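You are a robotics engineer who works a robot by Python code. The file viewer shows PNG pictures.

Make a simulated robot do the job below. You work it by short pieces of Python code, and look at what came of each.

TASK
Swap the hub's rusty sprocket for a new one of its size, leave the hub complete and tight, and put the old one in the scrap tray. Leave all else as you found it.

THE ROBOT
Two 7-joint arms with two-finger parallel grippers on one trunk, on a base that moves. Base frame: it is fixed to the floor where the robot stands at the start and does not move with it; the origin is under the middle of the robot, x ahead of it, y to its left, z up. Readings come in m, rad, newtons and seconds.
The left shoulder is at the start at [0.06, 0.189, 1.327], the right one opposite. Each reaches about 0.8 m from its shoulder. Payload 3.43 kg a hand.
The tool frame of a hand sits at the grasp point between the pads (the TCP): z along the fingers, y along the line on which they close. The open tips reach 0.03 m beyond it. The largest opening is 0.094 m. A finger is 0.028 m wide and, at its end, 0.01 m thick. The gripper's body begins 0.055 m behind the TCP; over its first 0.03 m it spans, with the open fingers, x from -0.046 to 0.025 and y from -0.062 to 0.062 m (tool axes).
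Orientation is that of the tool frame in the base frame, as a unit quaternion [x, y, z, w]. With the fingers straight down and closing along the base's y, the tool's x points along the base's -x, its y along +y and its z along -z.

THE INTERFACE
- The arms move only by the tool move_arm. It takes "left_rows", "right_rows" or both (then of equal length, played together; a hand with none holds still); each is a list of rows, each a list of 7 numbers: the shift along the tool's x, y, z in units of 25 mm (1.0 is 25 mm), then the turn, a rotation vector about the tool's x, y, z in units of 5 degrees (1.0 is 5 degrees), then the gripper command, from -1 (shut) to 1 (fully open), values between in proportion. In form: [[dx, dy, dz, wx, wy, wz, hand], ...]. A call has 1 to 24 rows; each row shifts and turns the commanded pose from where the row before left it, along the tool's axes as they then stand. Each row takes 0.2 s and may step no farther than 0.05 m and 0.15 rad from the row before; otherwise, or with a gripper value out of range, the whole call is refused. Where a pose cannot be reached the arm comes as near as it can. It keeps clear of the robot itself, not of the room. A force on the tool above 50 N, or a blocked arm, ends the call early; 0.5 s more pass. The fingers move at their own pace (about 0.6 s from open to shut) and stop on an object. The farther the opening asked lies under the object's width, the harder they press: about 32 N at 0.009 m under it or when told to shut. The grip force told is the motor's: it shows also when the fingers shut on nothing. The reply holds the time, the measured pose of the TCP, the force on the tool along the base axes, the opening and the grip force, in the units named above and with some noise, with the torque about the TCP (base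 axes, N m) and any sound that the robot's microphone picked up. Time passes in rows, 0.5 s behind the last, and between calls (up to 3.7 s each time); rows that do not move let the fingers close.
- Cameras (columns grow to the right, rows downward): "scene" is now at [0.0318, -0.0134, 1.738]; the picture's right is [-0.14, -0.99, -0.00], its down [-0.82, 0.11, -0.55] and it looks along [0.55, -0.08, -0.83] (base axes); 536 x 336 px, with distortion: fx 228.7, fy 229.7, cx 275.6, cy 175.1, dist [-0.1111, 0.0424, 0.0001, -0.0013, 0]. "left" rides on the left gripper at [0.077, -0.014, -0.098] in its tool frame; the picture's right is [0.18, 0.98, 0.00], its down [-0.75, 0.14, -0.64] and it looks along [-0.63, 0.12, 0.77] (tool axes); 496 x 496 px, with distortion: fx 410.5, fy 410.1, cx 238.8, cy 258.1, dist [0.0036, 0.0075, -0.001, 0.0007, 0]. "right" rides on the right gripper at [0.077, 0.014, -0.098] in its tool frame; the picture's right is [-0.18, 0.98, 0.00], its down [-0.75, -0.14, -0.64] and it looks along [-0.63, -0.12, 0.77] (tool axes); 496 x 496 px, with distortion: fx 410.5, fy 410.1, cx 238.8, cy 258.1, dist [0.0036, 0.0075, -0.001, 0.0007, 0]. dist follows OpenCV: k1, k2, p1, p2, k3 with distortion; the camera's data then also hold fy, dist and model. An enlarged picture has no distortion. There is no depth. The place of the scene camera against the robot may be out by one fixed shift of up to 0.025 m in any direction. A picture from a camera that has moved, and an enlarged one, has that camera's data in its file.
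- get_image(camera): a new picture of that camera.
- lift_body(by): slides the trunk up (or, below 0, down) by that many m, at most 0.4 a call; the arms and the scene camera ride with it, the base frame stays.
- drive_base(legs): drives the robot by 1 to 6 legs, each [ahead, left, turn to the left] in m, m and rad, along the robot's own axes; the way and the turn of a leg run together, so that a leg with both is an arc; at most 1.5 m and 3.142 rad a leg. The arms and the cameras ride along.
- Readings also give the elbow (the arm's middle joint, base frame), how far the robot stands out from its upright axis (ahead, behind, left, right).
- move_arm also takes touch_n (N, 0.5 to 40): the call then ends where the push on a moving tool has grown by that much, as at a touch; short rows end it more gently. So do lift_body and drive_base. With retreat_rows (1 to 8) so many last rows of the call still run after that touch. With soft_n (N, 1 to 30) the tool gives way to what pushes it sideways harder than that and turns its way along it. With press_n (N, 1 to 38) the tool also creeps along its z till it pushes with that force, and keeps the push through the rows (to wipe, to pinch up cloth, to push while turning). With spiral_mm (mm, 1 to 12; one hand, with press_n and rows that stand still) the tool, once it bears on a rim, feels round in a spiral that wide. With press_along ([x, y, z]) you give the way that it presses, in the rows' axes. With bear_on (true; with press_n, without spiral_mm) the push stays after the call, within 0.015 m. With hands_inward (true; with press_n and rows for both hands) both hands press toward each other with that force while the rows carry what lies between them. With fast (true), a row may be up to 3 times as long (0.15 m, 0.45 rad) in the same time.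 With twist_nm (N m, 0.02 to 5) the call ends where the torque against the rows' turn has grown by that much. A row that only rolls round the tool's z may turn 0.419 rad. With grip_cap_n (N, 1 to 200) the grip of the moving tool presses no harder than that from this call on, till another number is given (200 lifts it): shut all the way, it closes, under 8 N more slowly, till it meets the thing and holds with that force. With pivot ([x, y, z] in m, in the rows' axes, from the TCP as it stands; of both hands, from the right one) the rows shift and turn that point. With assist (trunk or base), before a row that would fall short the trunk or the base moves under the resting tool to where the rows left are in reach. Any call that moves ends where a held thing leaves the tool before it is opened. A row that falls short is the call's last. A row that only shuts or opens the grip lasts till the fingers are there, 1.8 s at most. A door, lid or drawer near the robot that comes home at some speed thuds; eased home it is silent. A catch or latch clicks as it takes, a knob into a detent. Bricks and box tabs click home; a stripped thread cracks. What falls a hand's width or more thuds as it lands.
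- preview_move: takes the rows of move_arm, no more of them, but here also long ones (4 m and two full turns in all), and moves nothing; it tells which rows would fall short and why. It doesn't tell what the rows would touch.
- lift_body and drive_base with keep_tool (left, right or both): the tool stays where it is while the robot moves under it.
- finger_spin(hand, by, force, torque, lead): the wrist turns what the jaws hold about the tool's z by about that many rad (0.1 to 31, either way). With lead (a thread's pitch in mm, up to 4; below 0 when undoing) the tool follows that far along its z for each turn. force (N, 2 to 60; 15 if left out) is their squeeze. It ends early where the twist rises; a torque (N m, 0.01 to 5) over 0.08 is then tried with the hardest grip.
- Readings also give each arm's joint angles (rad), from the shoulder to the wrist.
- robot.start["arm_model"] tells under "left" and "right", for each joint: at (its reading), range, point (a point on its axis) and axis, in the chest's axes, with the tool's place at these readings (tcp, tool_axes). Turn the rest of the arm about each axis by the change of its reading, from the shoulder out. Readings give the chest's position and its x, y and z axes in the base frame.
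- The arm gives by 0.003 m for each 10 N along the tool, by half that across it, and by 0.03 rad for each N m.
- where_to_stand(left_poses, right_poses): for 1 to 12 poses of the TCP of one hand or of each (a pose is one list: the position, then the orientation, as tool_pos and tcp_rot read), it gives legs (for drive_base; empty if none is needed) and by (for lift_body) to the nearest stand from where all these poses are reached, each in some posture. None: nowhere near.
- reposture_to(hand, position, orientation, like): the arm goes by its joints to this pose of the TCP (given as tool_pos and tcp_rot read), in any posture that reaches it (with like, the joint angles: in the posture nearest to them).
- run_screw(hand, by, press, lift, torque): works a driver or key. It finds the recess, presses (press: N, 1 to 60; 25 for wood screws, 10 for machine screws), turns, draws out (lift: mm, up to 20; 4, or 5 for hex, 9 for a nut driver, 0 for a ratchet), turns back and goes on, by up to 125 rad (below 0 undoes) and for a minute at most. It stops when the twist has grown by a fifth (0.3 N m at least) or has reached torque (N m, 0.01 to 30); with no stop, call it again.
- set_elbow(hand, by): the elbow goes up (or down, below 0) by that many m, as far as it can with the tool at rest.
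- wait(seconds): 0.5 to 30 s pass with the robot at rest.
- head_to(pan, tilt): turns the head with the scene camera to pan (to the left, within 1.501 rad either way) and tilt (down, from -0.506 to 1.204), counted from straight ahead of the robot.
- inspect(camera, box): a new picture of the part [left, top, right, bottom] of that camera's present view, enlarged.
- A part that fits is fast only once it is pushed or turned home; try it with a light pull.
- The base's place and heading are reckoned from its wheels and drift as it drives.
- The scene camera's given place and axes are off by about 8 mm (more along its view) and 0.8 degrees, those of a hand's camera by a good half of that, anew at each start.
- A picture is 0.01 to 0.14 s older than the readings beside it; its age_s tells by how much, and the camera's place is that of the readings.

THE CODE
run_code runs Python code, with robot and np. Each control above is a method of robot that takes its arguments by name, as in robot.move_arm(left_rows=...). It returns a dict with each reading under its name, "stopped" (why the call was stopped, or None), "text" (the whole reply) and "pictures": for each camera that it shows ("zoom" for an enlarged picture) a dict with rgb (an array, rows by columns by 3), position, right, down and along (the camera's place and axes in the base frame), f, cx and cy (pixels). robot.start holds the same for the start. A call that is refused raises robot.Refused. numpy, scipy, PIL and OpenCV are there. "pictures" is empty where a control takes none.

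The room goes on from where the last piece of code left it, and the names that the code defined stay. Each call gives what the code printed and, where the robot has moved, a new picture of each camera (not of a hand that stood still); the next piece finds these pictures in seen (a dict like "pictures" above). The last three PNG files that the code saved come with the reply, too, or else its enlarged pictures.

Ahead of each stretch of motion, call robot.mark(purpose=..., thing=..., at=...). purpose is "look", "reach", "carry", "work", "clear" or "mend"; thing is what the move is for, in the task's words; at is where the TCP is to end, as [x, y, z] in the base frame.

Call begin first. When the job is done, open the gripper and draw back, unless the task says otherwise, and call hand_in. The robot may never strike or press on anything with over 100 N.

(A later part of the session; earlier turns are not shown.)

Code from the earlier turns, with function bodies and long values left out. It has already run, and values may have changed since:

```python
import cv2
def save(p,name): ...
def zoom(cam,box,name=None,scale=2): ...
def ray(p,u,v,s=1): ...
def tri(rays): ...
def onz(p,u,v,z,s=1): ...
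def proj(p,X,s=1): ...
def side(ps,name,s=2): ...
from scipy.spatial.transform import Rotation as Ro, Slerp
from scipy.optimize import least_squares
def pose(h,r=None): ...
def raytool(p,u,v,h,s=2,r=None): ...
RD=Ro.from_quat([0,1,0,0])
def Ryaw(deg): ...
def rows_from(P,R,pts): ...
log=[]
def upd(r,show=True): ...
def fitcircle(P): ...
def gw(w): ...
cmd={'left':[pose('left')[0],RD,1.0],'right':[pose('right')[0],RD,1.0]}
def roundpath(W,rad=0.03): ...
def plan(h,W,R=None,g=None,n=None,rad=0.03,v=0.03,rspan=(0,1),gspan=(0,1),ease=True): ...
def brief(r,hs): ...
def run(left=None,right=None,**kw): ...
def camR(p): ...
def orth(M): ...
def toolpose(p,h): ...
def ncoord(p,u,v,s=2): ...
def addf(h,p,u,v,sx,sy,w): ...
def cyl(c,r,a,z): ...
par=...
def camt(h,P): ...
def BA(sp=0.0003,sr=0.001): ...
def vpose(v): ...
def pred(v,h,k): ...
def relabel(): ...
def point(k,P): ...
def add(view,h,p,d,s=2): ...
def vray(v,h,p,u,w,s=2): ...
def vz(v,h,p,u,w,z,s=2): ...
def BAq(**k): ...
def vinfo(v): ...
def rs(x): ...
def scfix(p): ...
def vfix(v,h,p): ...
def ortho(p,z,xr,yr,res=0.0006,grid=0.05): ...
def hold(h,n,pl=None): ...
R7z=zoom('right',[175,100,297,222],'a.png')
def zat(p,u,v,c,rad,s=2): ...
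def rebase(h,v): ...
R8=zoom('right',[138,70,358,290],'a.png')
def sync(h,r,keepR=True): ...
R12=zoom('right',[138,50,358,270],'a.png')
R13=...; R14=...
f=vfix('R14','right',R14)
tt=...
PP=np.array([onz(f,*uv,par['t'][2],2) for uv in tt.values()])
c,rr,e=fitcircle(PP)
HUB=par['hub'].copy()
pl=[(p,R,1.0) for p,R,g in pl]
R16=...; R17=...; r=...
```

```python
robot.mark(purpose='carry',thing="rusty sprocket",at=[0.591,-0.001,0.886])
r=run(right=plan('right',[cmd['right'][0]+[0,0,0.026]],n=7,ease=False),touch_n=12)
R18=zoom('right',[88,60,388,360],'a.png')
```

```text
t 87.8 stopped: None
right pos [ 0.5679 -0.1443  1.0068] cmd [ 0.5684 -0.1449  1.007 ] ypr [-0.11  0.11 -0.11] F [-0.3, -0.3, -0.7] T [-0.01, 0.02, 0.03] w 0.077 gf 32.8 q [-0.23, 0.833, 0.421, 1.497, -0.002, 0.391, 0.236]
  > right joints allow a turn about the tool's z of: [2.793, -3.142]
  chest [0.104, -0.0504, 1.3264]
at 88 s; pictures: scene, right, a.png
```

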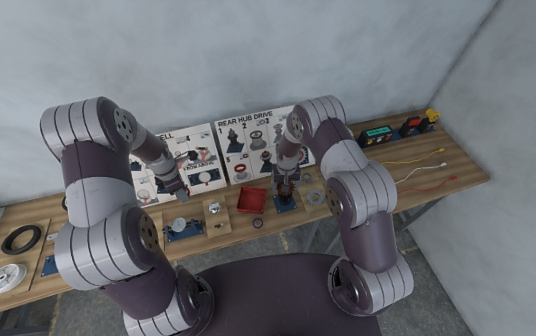

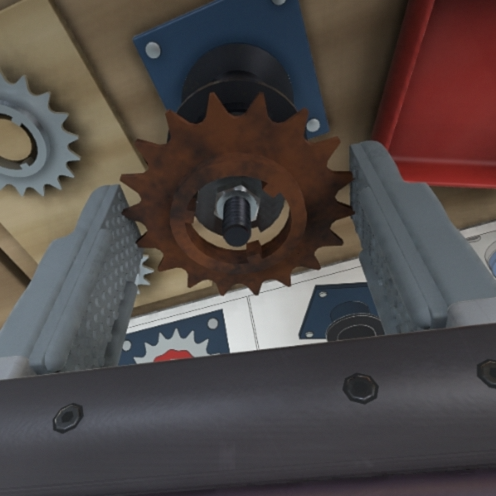

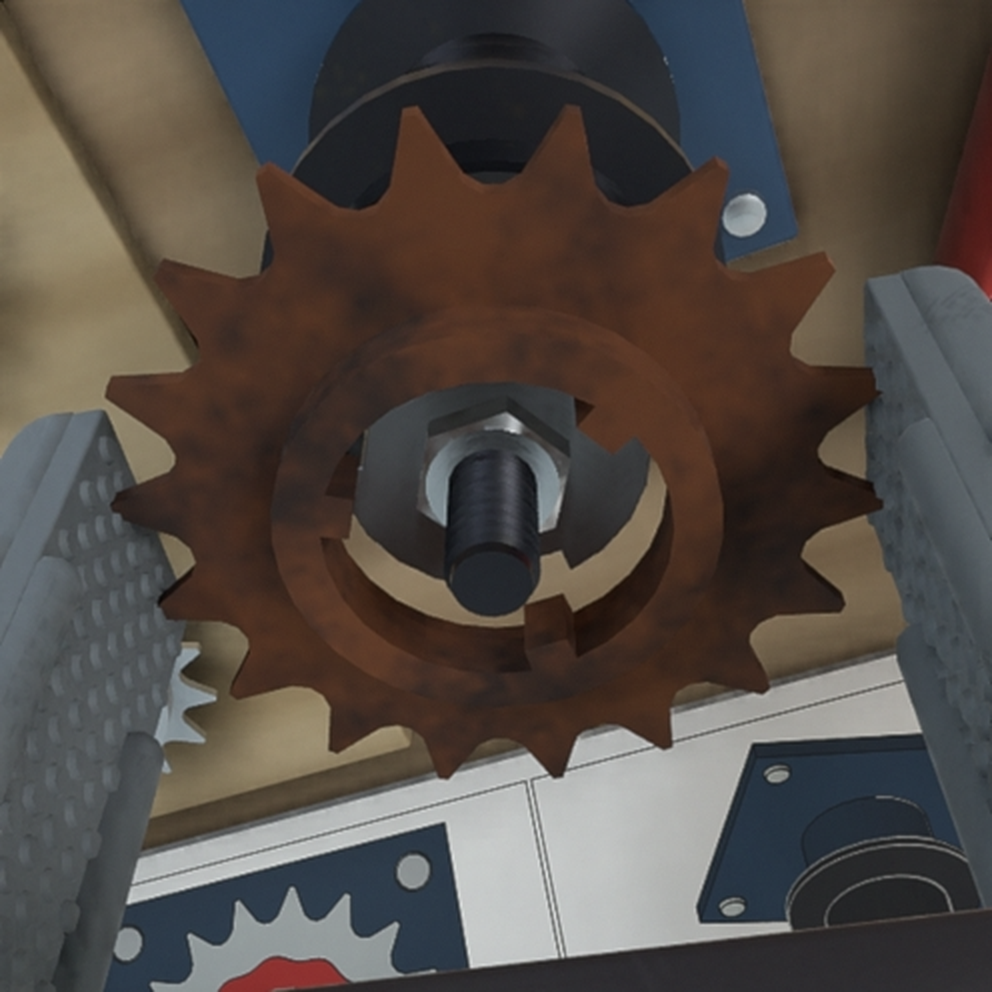

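```python
TR=np.array([0.591,-0.0014]);p0=cmd['right'][0]
r=run(right=plan('right',[[p0[0],p0[1],1.06],[*TR,1.04],[*TR,0.922]],R=Ryaw(31),rad=[0.028,0.06],v=0.04,rspan=(0.12,0.9)))
R19=zoom('right',[20,0,460,400],'a.png')
S5=zoom('scene',[266,172,311,202],'b.png')
add('R19','right',R19,{})
f=vfix('R19','right',R19)
im=cv2.imread('a.png');cs=np.array([[0.5219,-0.0432,0.875],[0.5489,0.0673,0.875],[0.6602,0.0408,0.875],[0.6326,-0.0704,0.875]])
cv2.polylines(im,[proj(f,cs,2).round().astype(np.int32)],True,(0,255,0),1);cv2.imwrite('a.png',im)
```

```text
t 90.6 stopped: None
right pos [0.5903 0.0001 0.9206] cmd [ 0.591  -0.0014  0.922 ] ypr [30.96 -0.22  0.06] F [-0.6, -0.1, -1.5] T [-0.02, 0.0, 0.0] w 0.077 gf 32.0 q [-0.511, 1.295, 0.269, 1.004, -0.002, 0.569, -0.028]
  > right joints allow a turn about the tool's z of: [2.967, -2.967]
  chest [0.1057, -0.0497, 1.3269]
at 91 s; pictures: scene, right, b.png, a.png
```

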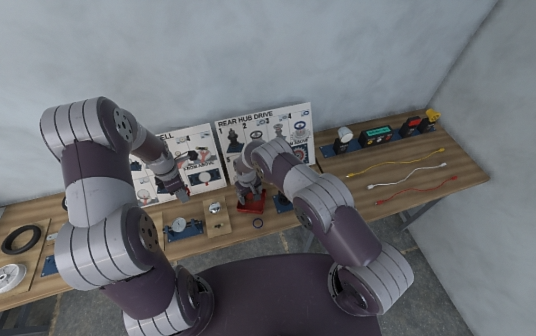

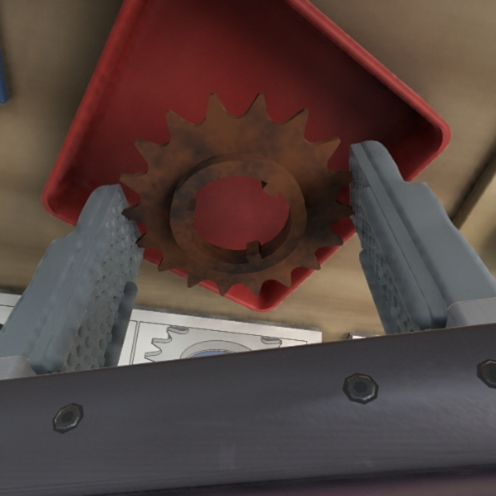

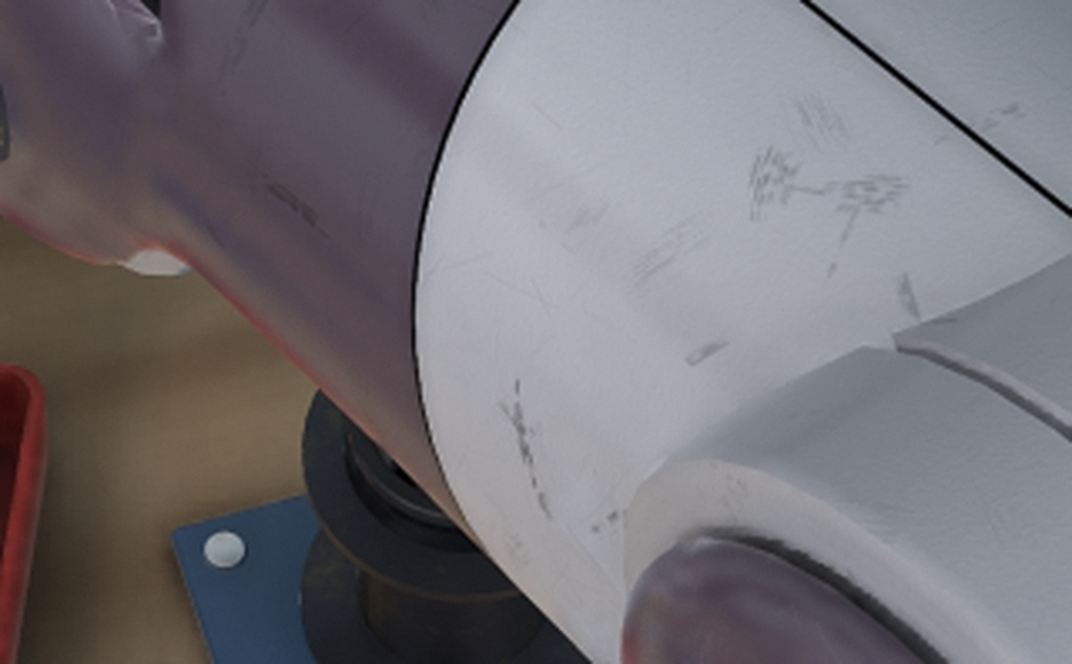

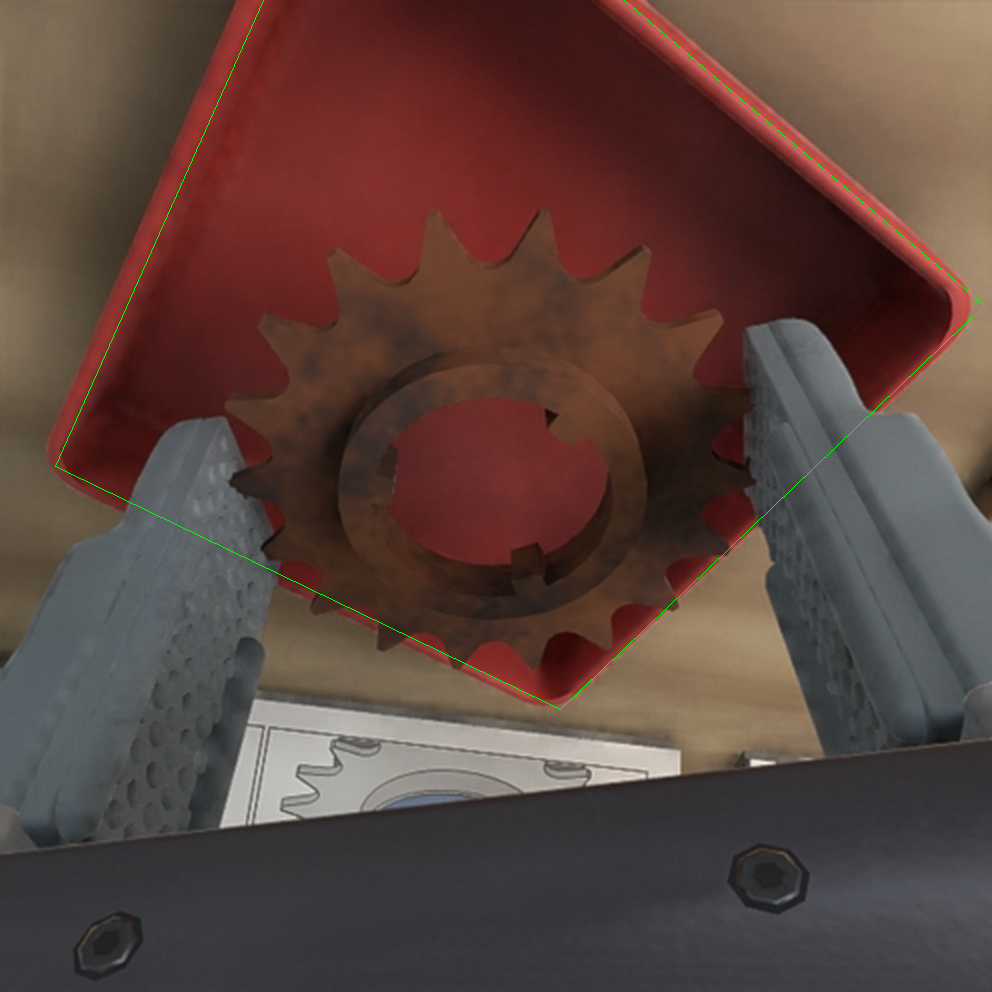

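```python
rebase('right','R19');cmd['right'][0]=(cmd['right'][0]+pose('right')[0])/2
TR=np.array([0.589,-0.002])
r=run(right=plan('right',[[*TR,0.907],[*TR,0.8845]],R=Ryaw(31),n=8,rad=0.012),touch_n=3)
R20=zoom('right',[20,0,460,400],'a.png',1.5)
```

```text
t 93.1 stopped: None
right pos [ 0.5877 -0.0042  0.8853] cmd [ 0.589  -0.002   0.8845] ypr [30.85  0.39  0.13] F [0.3, 0.3, -0.2] T [-0.01, 0.02, -0.04] w 0.077 gf 32.0 q [-0.506, 1.417, 0.248, 0.913, 0.009, 0.567, -0.04]
  > right joints allow a turn about the tool's z of: [2.967, -2.967]
  chest [0.1057, -0.0497, 1.3269]
at 93 s; pictures: scene, right, a.png
```

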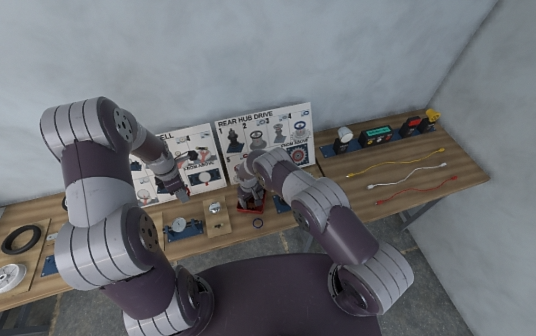

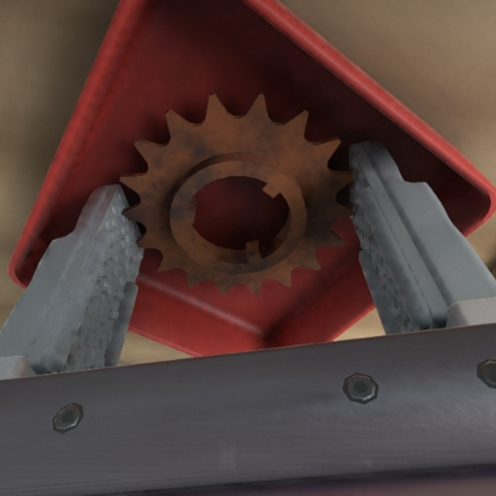

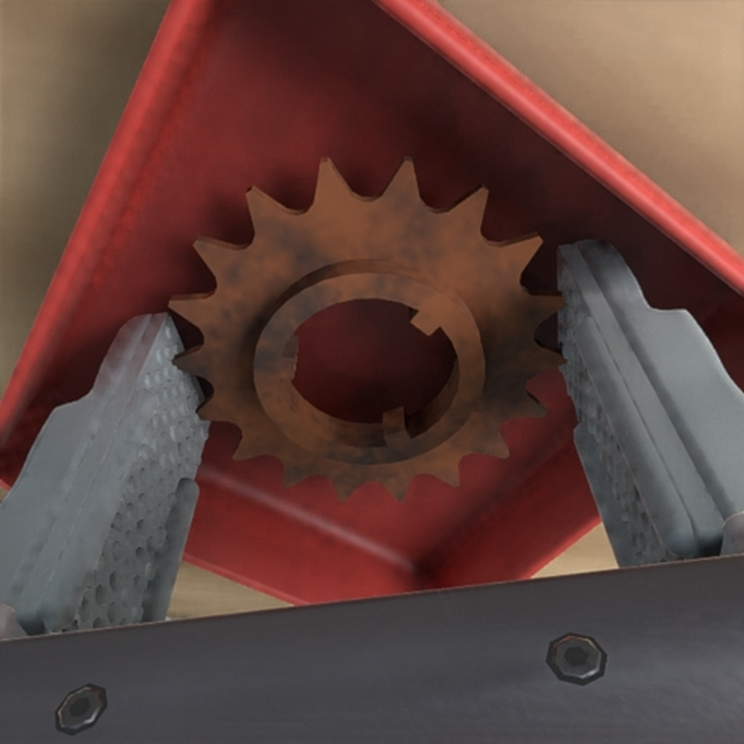

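```python
NEW=par['new'][:2].copy()
cmd['right'][0]=(pose('right')[0]+toolpose(R20,'right')[0])/2
cmd['right'][1]=Ro.concatenate([pose('right')[1],Ro.from_matrix(toolpose(R20,'right')[1])]).mean()
robot.mark(purpose='clear',thing="rusty sprocket",at=[0.589,-0.002,0.95])
r=run(right=[(cmd['right'][0],cmd['right'][1],gw(0.085))])
R21=zoom('right',[20,0,460,400],'c.png',1.2)
robot.mark(purpose='reach',thing="new sprocket",at=[*map(float,NEW),0.892])
p0=cmd['right'][0]
pl=plan('right',[[p0[0],p0[1],1.065],[*NEW,1.065],[*NEW,0.92]],R=Ryaw(0),g=1.0,rad=[0.085,0.085],v=0.045,rspan=(0.12,0.75),gspan=(0.2,0.5))
r=run(right=pl)
R22=zoom('right',[108,20,368,280],'a.png')
S6=zoom('scene',[232,170,307,220],'b.png')
```

```text
t 93.8 stopped: None
right pos [ 0.5876 -0.0022  0.8855] cmd [ 0.587  -0.0041  0.8843] ypr [30.96  0.   -0.  ] F [-0.5, 0.4, 0.4] T [-0.01, 0.01, -0.03] w 0.0849 gf 0.0 q [-0.51, 1.412, 0.251, 0.916, -0.002, 0.559, -0.028]
  > left_mean force: [0.03, 0.28, -0.16]
  > right_mean force: [-0.24, 0.35, 0.01]
  > right joints allow a turn about the tool's z of: [2.967, -2.967]
  chest [0.1056, -0.0497, 1.3269]
t 98.1 stopped: None
right pos [ 0.569  -0.282   0.9224] cmd [ 0.5669 -0.2822  0.92  ] ypr [ 0.46  0.   -0.  ] F [0.9, 0.5, 0.7] T [-0.03, 0.02, 0.01] w 0.094 gf 0.0 q [0.105, 1.038, 0.501, 1.321, 0.002, 0.279, -0.112]
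  > right joints allow a turn about the tool's z of: [2.967, -2.793]
  chest [0.106, -0.0525, 1.3261]
at 98 s; pictures: scene, right, c.png, a.png, b.png
```

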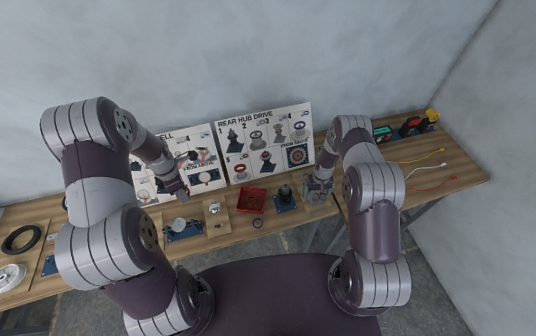

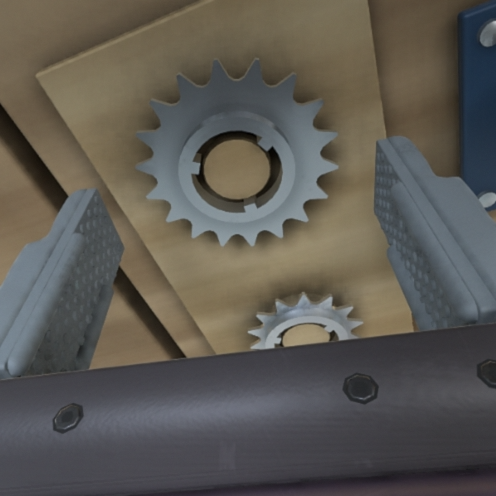

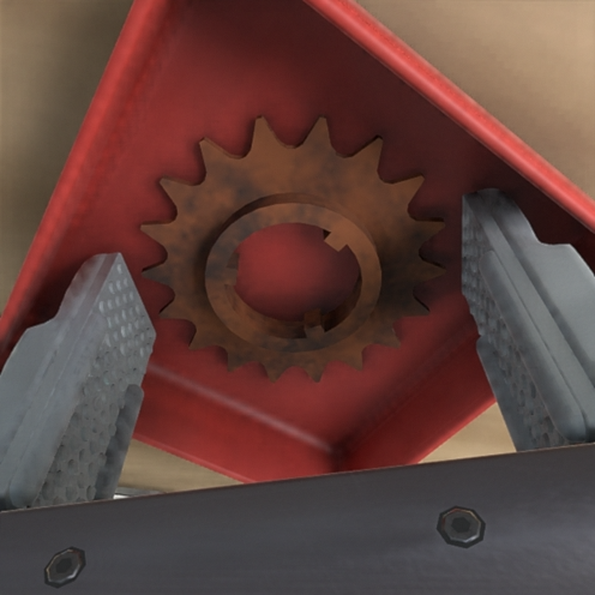

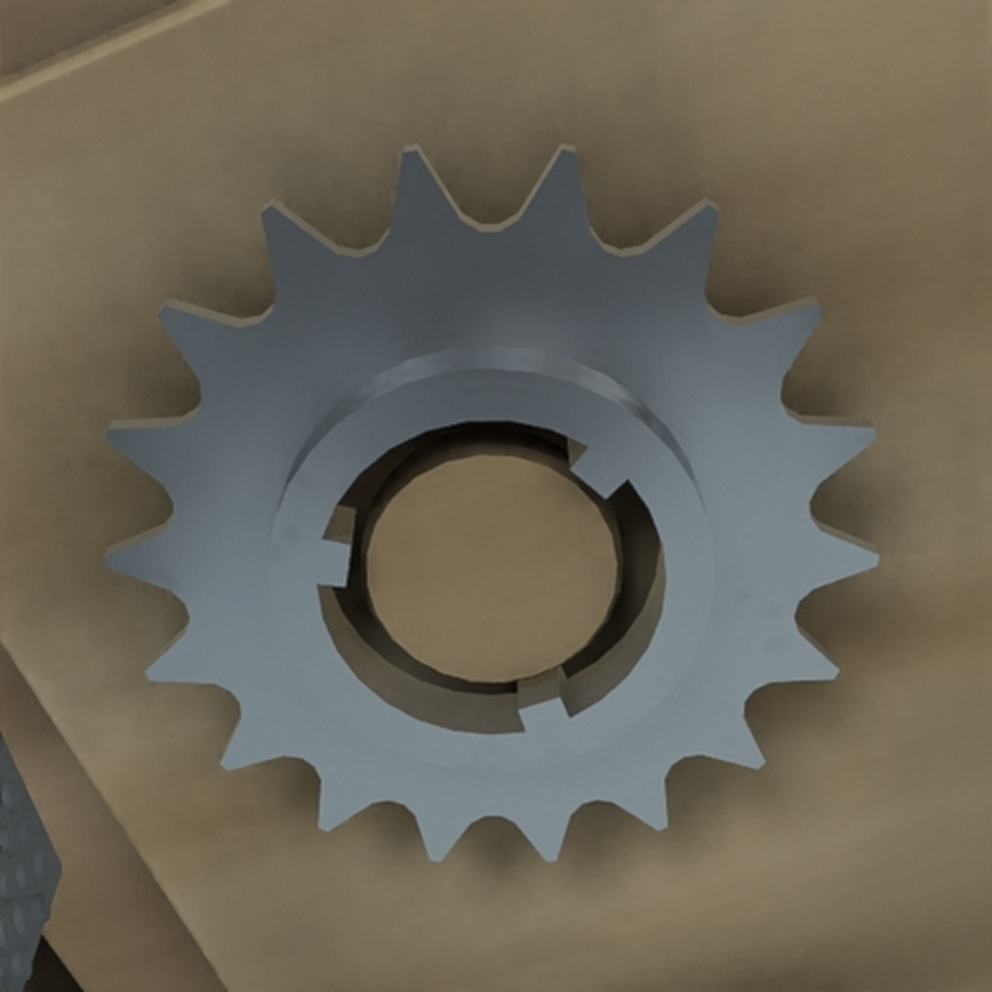

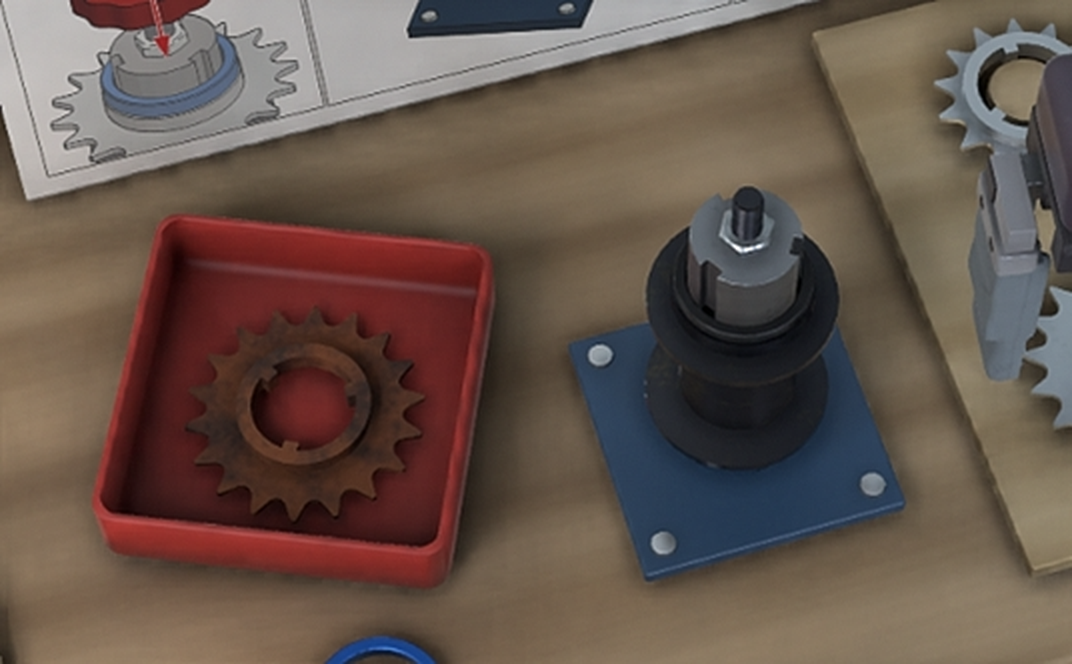

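```python
add('R22','right',R22,{('l',1,1):(570,469),('l',1,-1):(607,499),('l',2,-1):(351,543),('l',2,1):(346,588),('l',0,-1):(520,707),('l',0,1):(561,697),
('n',9):(410,152),('n',10):(266,209),('n',11):(162,311),('n',12):(108,436),('n',13):(105,561),('n',14):(147,677),('n',15):(224,767),('n',16):(324,830),('n',17):(437,862),('n',0):(550,861),('n',1):(661,829),('n',2):(761,766),('n',3):(837,674),('n',4):(878,560),('n',5):(874,434),('n',6):(819,310),('n',7):(714,208),('n',8):(567,152)})
BAq();relabel();vinfo('R22');rebase('right','R22');NEW=par['new'][:2].copy();zg=par['new'][3]+0.0228;print(zg)
r=run(right=plan('right',[[*NEW,zg+0.014],[*NEW,zg]],R=Ryaw(0.1),n=6,rad=0.012),touch_n=4)
if r['stopped'] is None:
    r=run(right=[(cmd['right'][0],cmd['right'][1],-1.0)]*2)
R23=zoom('right',[88,60,388,360],'a.png')
```

```text
rms 1.026710834801065 max 5.51793490499954
left [-0.0032  0.0015  0.0055 -0.0009  0.0048 -0.0019] +- [0.0003 0.0002 0.0004 0.001  0.0014 0.0012]
right [-0.0008  0.0002  0.0013 -0.0017  0.0062 -0.0042] +- [0.0003 0.0002 0.0004 0.0011 0.0013 0.0012]
fin [0.0008 0.0137] +- [0.0001 0.0001]
hub [ 0.5685 -0.145 ] +- [0.0003 0.0002]
t [0.0403 0.1203 0.9544] +- [0.0001 0.0682 0.0004]
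g [ 0.0142 10.1544 12.8338  0.9767] +- [0.     0.0931 0.0659 0.0004]
new [ 0.567  -0.2824  0.1237  0.8688] +- [0.0003 0.0003 0.0856 0.0006]
l [ 0.0148 10.1691  9.4319  0.8746] +- [0.     0.166  0.1475 0.0006]
L4 ('rb', 5) 0.0039
 -> 17
R2 ('rt', 6) 0.003
 -> 6
R13 ('t', 5) 0.0033
 -> 5
R22 [ 0.5679 -0.2822  0.9215] [ 0.4  -0.16  0.06] hub top in tool [-0.0017  0.1372 -0.055 ]
0.8916357231415469
t 99.9 stopped: None
right pos [ 0.5678 -0.2819  0.8916] cmd [ 0.567  -0.2824  0.8916] ypr [-0.11  0.11  0.  ] F [-0.3, -0.6, -0.3] T [0.0, 0.02, 0.04] w 0.094 gf 0.0 q [0.105, 1.138, 0.492, 1.244, 0.002, 0.265, -0.101]
  > right joints allow a turn about the tool's z of: [2.967, -2.793]
  chest [0.1061, -0.0526, 1.3261]
t 100.8 stopped: None
right pos [ 0.5681 -0.2821  0.8916] cmd [ 0.567  -0.2824  0.8916] ypr [-0.11  0.   -0.11] F [-0.5, -1.5, 0.0] T [-0.02, -0.01, -0.01] w 0.077 gf 31.2 q [0.103, 1.138, 0.494, 1.244, -0.003, 0.264, -0.096]
  > left_mean force: [0.11, 0.15, -0.38]
  > right_mean force: [-0.1, -0.23, 0.12]
  > right joints allow a turn about the tool's z of: [2.967, -2.793]
  chest [0.1061, -0.0526, 1.326]
at 101 s; pictures: scene, right, a.png
```

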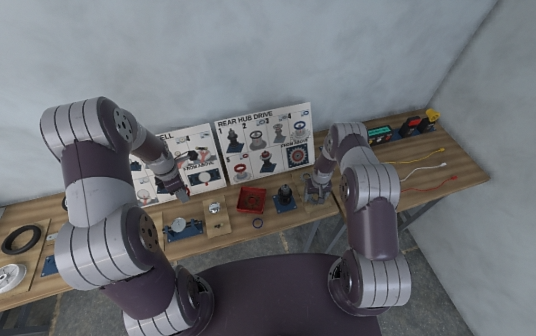

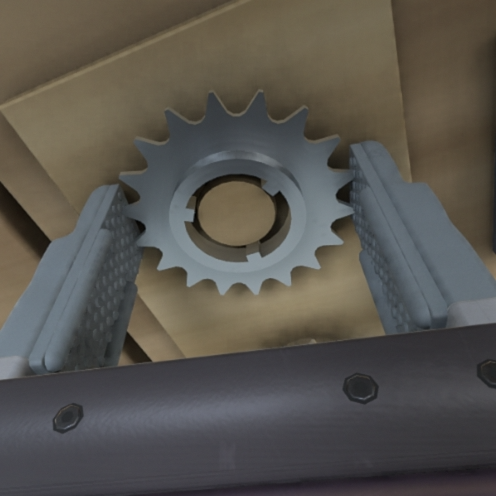

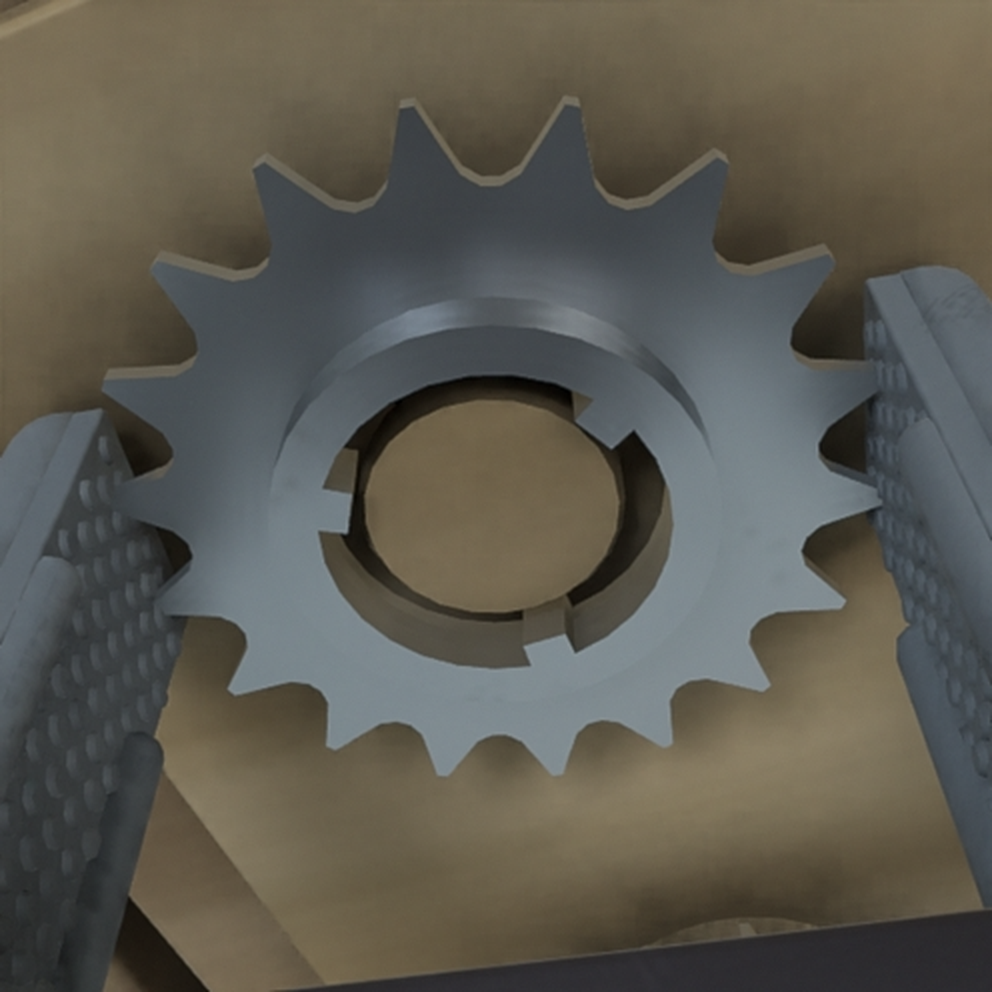

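```python
HUB=par['hub'].copy()
cmd['right'][0]=np.array([0.5676,-0.2822,0.8916]);p0=cmd['right'][0]
robot.mark(purpose='carry',thing="new sprocket",at=[0.569,-0.145,0.977])
T=HUB+[0.0005,0]
r=run(right=plan('right',[[p0[0],p0[1],1.06],[*T,1.06],[*T,1.010]],R=Ryaw(0.1),rad=[0.07,0.03],v=0.032))
R24=zoom('right',[88,60,388,360],'a.png')
R24z=zoom('right',[178,150,298,270],'b.png')
R24t=zoom('right',[130,0,340,210],'c.png')
```

```text
t 104.4 stopped: None
right pos [ 0.5703 -0.1444  1.0103] cmd [ 0.569 -0.145  1.01 ] ypr [-0.11 -0.11 -0.  ] F [-0.2, 0.2, -0.7] T [0.03, 0.01, 0.02] w 0.077 gf 32.1 q [-0.23, 0.798, 0.482, 1.452, -0.005, 0.407, 0.239]
  > right joints allow a turn about the tool's z of: [2.618, -3.142]
  chest [0.1056, -0.0511, 1.3261]
at 104 s; pictures: scene, right, a.png, b.png, c.png
```

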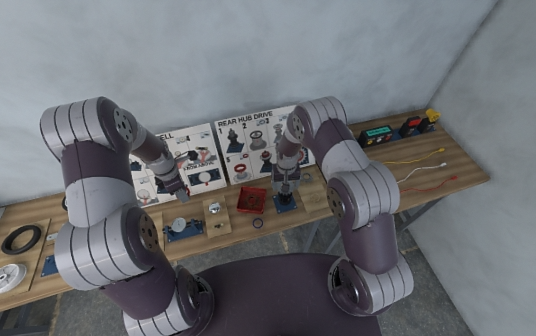

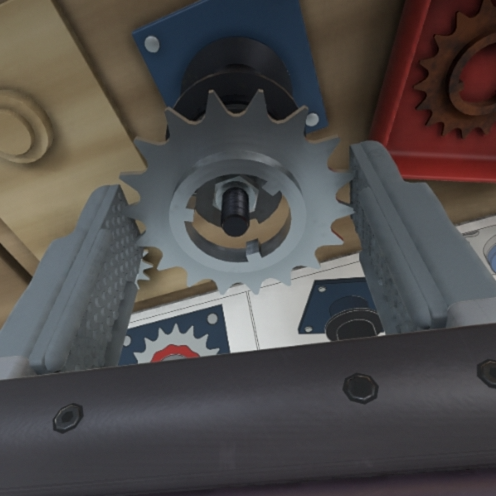

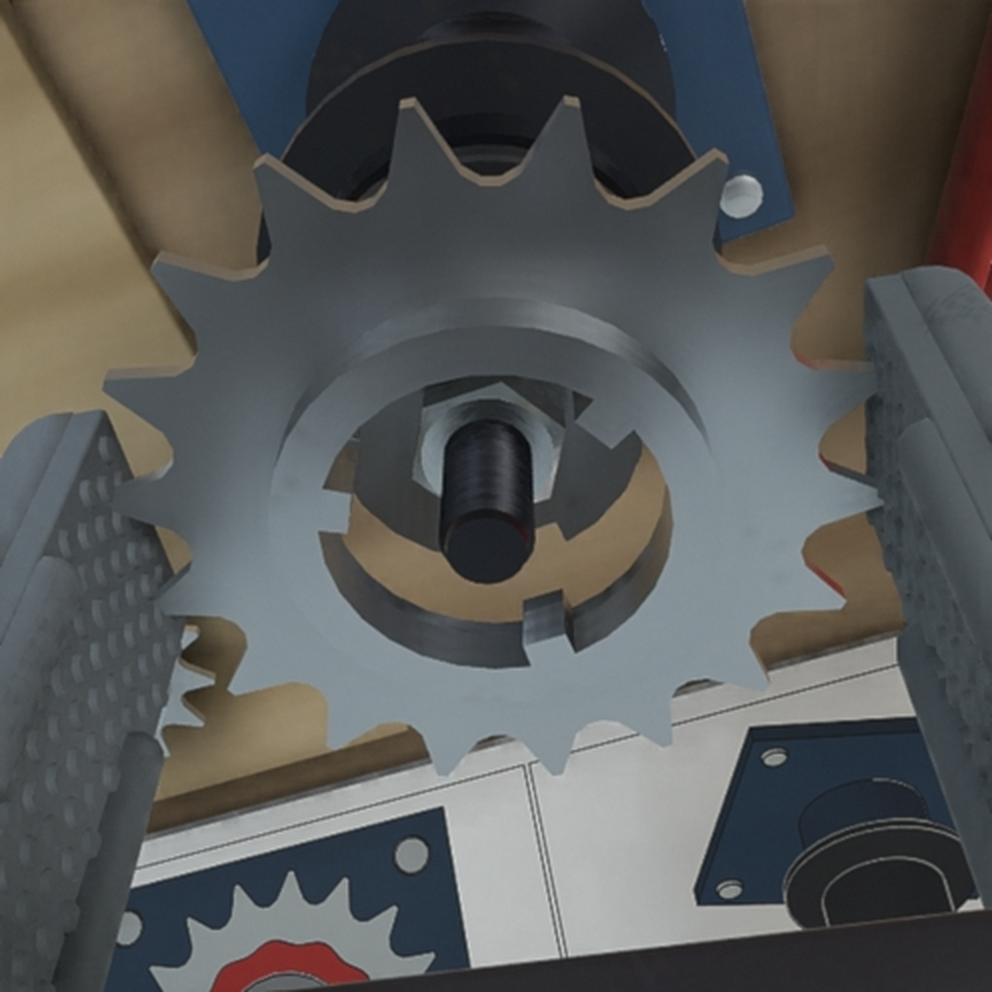

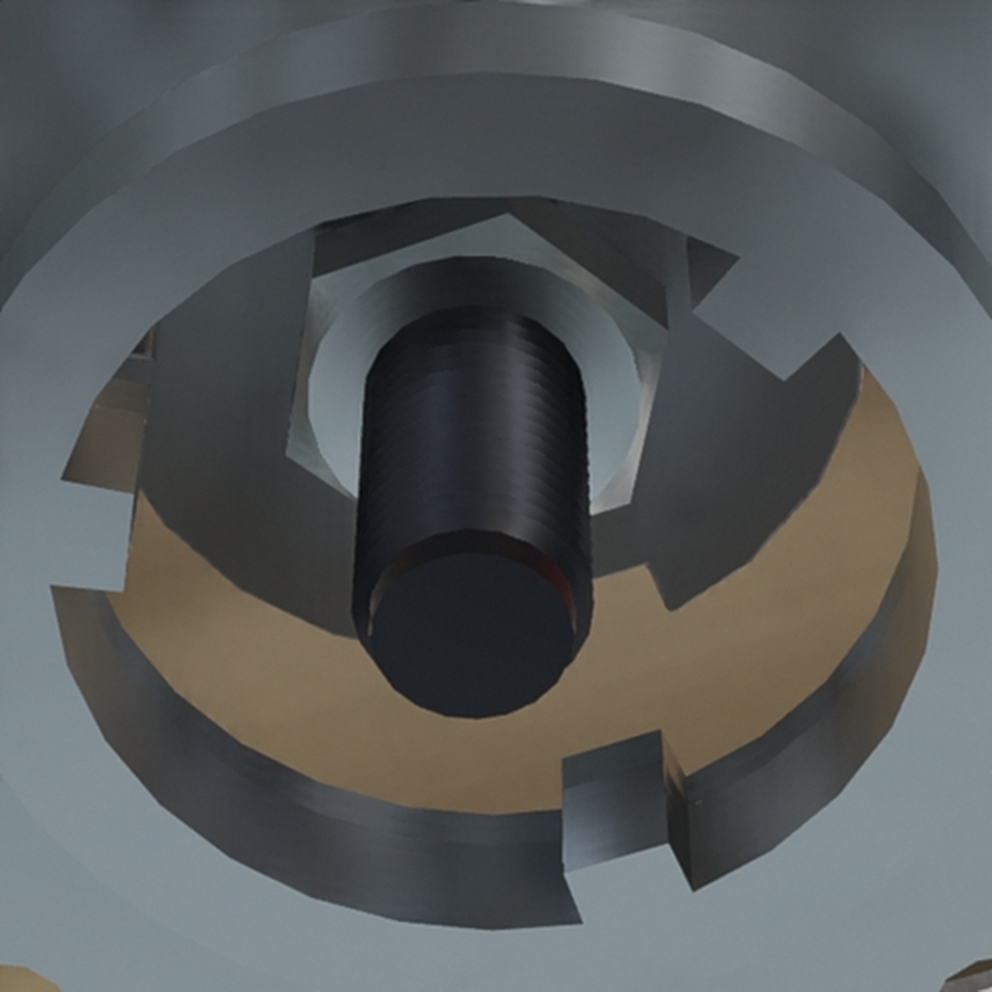

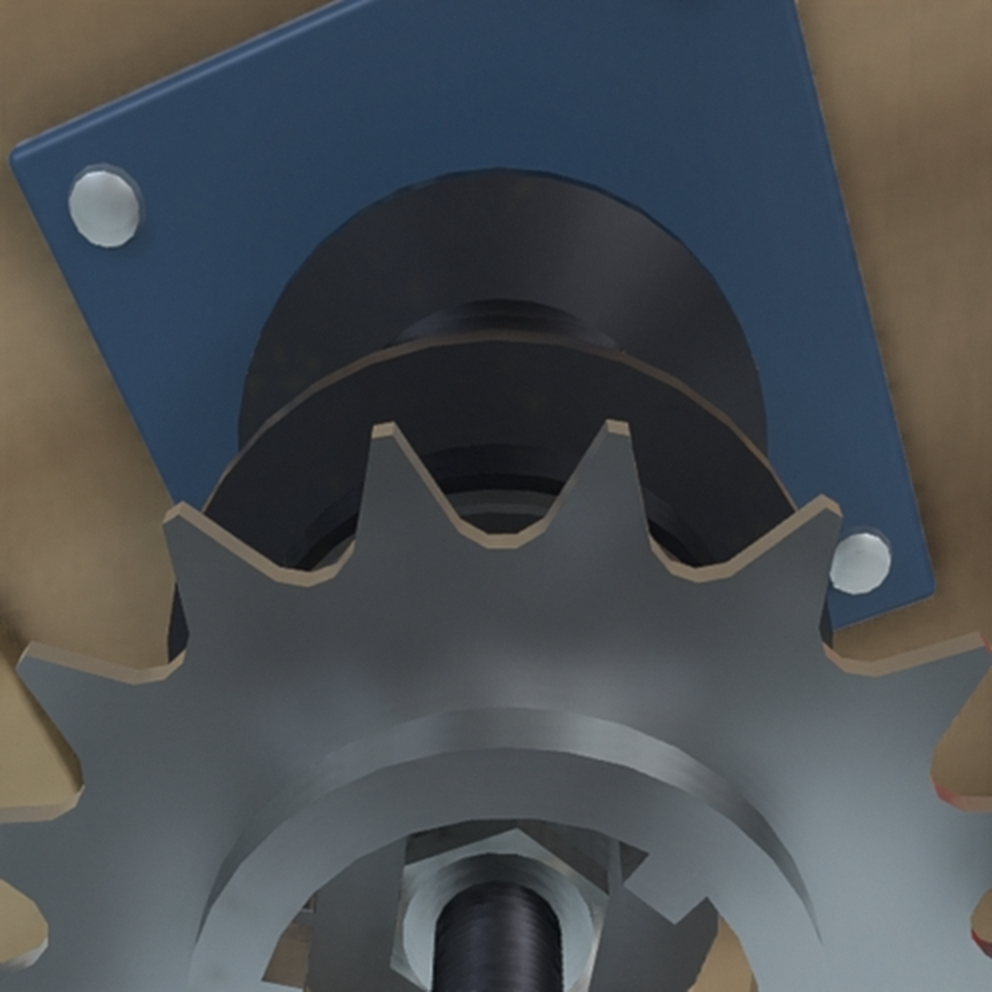

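```python
par['nut']=np.array([0.560,-0.142,0.981]);par['nutL']=np.array([0.572,-0.153,0.98]);par['nutR']=np.array([0.576,-0.139,0.98]);par['g0o']=np.array([0.5845,-0.139,0.9767]);par['s1']=np.array([0.75,-0.21,0.87])
add('R7','right',R7z,{'nut':(523,612),'nutL':(316,837),'nutR':(637,882),'g0o':(672,986)})
add('R8','right',R8,{'nut':(470,620),'nutL':(336,757),'nutR':(543,784),'g0o':(564,837)})
add('R12','right',R12,{'nut':(467,595),'nutL':(343,724),'nutR':(533,751),'g0o':(553,811)})
add('R13','right',R13,{'nut':(464,677),'nutL':(328,811),'nutR':(541,840),'g0o':(564,891)})
add('R16','right',R16,{'nut':(517,592),'nutL':(411,690),'nutR':(577,713),'g0o':(592,750),('g',1,1):(578,523),('g',1,-1):(631,560),('g',2,-1):(353,590),('g',2,1):(347,645),'axle':(502,814)})
add('R17','right',R17,{'nut':(513,565),'nutL':(410,663),'nutR':(571,685),'g0o':(587,724),('g',1,1):(572,496),('g',1,-1):(624,533),('g',2,-1):(354,564),('g',2,1):(349,618),'axle':(499,778),'FR':(191,16)})
add('R18','right',R18,{'nut':(505,400),'nutL':(416,502),'nutR':(557,522),'g0o':(571,569),'axle':(492,583),'BL':(745,216)})
add('R24','right',R24z,{'nut':(507,213),'nutL':(286,455),'nutR':(631,503),'g0o':(670,610),('g',0,1):(646,564),'axle':(473,636)})
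add('R24','right',R24t,{'FR':(104,209),'BL':(860,563)})
par.pop('s1')
BAq();relabel()
for v in('R16','R17','R18','R24'): vinfo(v)
def inhand(p,h,teeth,lugs={}):
    c,Rc=camt(h,par)
    def mdl(x,k):
        q=cyl([0,0],par['t'][0],20*k,0) if not isinstance(k,tuple) else cyl([0,0],par['l'][0],10+120*k[0]+k[1]*par['l'][2],0.0058)
        return x[:3]+(Ro.from_rotvec(x[3:])*RD.inv()).apply(q)
    def rs(x):
        o=[]
        for k,uv in {**teeth,**lugs}.items():
            X=Rc.T@(mdl(x,k)-c);o+=list((X[:2]/X[2]-ncoord(p,*uv))/0.0007)
        return o
    s=least_squares(rs,np.r_[0,0,0.022,0,0,0]);print('inhand',s.x[:3],np.degrees(s.x[3:]).round(2),'rms',np.sqrt(np.mean(s.fun**2)).round(2));return s.x
xo=inhand(R18,'right',{9:(412,114),10:(261,173),11:(157,271),12:(107,389),13:(112,505),14:(162,612),15:(234,695),16:(334,751),17:(446,778),0:(558,777),1:(667,747),2:(766,690),3:(843,606),6:(831,265),7:(724,168),8:(573,112)},{(1,1):(576,424),(1,-1):(618,453),(2,1):(348,539)})
xn=inhand(R24,'right',{9:(407,107),10:(257,166),11:(153,265),12:(104,385),14:(158,609),15:(231,692),16:(331,749),17:(444,776),0:(557,775),1:(667,745),2:(767,687),3:(844,602),6:(831,259),7:(723,161),8:(571,105)},{(1,1):(575,420),(1,-1):(615,449),(2,-1):(353,493),(2,1):(347,534),(0,-1):(524,645),(0,1):(566,633)})
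for v,x in(('R16',xo),('R17',xo),('R18',xo),('R24',xn)):
    P,R=vpose(v);print(v,'sprocket centre - hub',P+R.apply(x[:3])-np.r_[par['hub'],par['t'][2]],(R*Ro.from_rotvec(x[3:])*RD.inv()).as_euler('zyx',degrees=True))
```

```text
rms 1.0443564270869972 max 6.798029903532827
left [-0.0032  0.0015  0.0055 -0.0008  0.0045 -0.0017] +- [0.0003 0.0002 0.0004 0.001  0.0013 0.0011]
right [-0.0008  0.      0.0014 -0.0025  0.0062 -0.0045] +- [0.0003 0.0002 0.0004 0.0009 0.0012 0.0012]
fin [0.0008 0.0137] +- [0.0001 0.0001]
hub [ 0.5685 -0.1452] +- [0.0003 0.0002]
t [0.0403 0.1083 0.9545] +- [0.0001 0.0672 0.0004]
g [ 0.0142 10.1211 12.8056  0.9768] +- [0.     0.0881 0.0599 0.0004]
new [ 0.5669 -0.2825  0.1201  0.869 ] +- [0.0003 0.0003 0.085  0.0005]
l [ 0.0148 10.165   9.4313  0.8748] +- [0.     0.1655 0.1473 0.0005]
L4 ('rb', 17) 0.0039
 -> 5
R7 BL 0.0033
R13 ('t', 5) 0.0035
 -> 5
R18 nut 0.0048
R18 axle 0.0036
R16 [ 0.568  -0.1456  0.9769] [-0.12 -0.05 -0.22] hub top in tool [-0.0005  0.0004  0.0001]
R17 [ 0.5679 -0.1452  0.981 ] [-0.18  0.08 -0.01] hub top in tool [-0.0005  0.0001  0.0042]
R18 [ 0.5693 -0.1449  1.0066] [-0.14  0.21  0.  ] hub top in tool [ 0.0008 -0.0003  0.0297]
R24 [ 0.5701 -0.1445  1.01  ] [-0.14 -0.32 -0.08] hub top in tool [ 0.0018 -0.0006  0.0332]
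inhand [-0.0005  0.      0.0222] [-0.24  0.18 -0.29] rms 1.64
inhand [ 0.0003 -0.      0.0218] [-0.19  0.23 -0.36] rms 1.15
R16 sprocket centre - hub [ 0.     -0.0005  0.0002] [0.1707 0.1287 0.0202]
R17 sprocket centre - hub [-0.     -0.0001  0.0043] [0.1104 0.2551 0.2322]
R18 sprocket centre - hub [0.0013 0.0003 0.0298] [0.1497 0.3874 0.247 ]
R24 sprocket centre - hub [0.0015 0.0006 0.0337] [ 0.2231 -0.0914  0.1058]
at 104 s; pictures: none, as the robot has not moved
```

```python
rebase('right','R24');HUB=par['hub'].copy()
T=HUB+[0.0003,0]
r=run(right=plan('right',[[*T,1.0035]],R=Ryaw(-0.1),n=3))
R25z=zoom('right',[178,150,298,270],'b.png')
R25t=zoom('right',[130,0,340,210],'c.png')
```

```text
t 105.1 stopped: None
right pos [ 0.5691 -0.1453  1.0025] cmd [ 0.5688 -0.1452  1.0035] ypr [-0.23  0.   -0.  ] F [0.3, -1.0, -0.9] T [-0.01, 0.02, 0.02] w 0.077 gf 31.9 q [-0.23, 0.812, 0.485, 1.447, -0.005, 0.396, 0.237]
  > right joints allow a turn about the tool's z of: [2.793, -3.142]
  chest [0.1056, -0.0511, 1.3261]
at 105 s; pictures: scene, right, b.png, c.png
```

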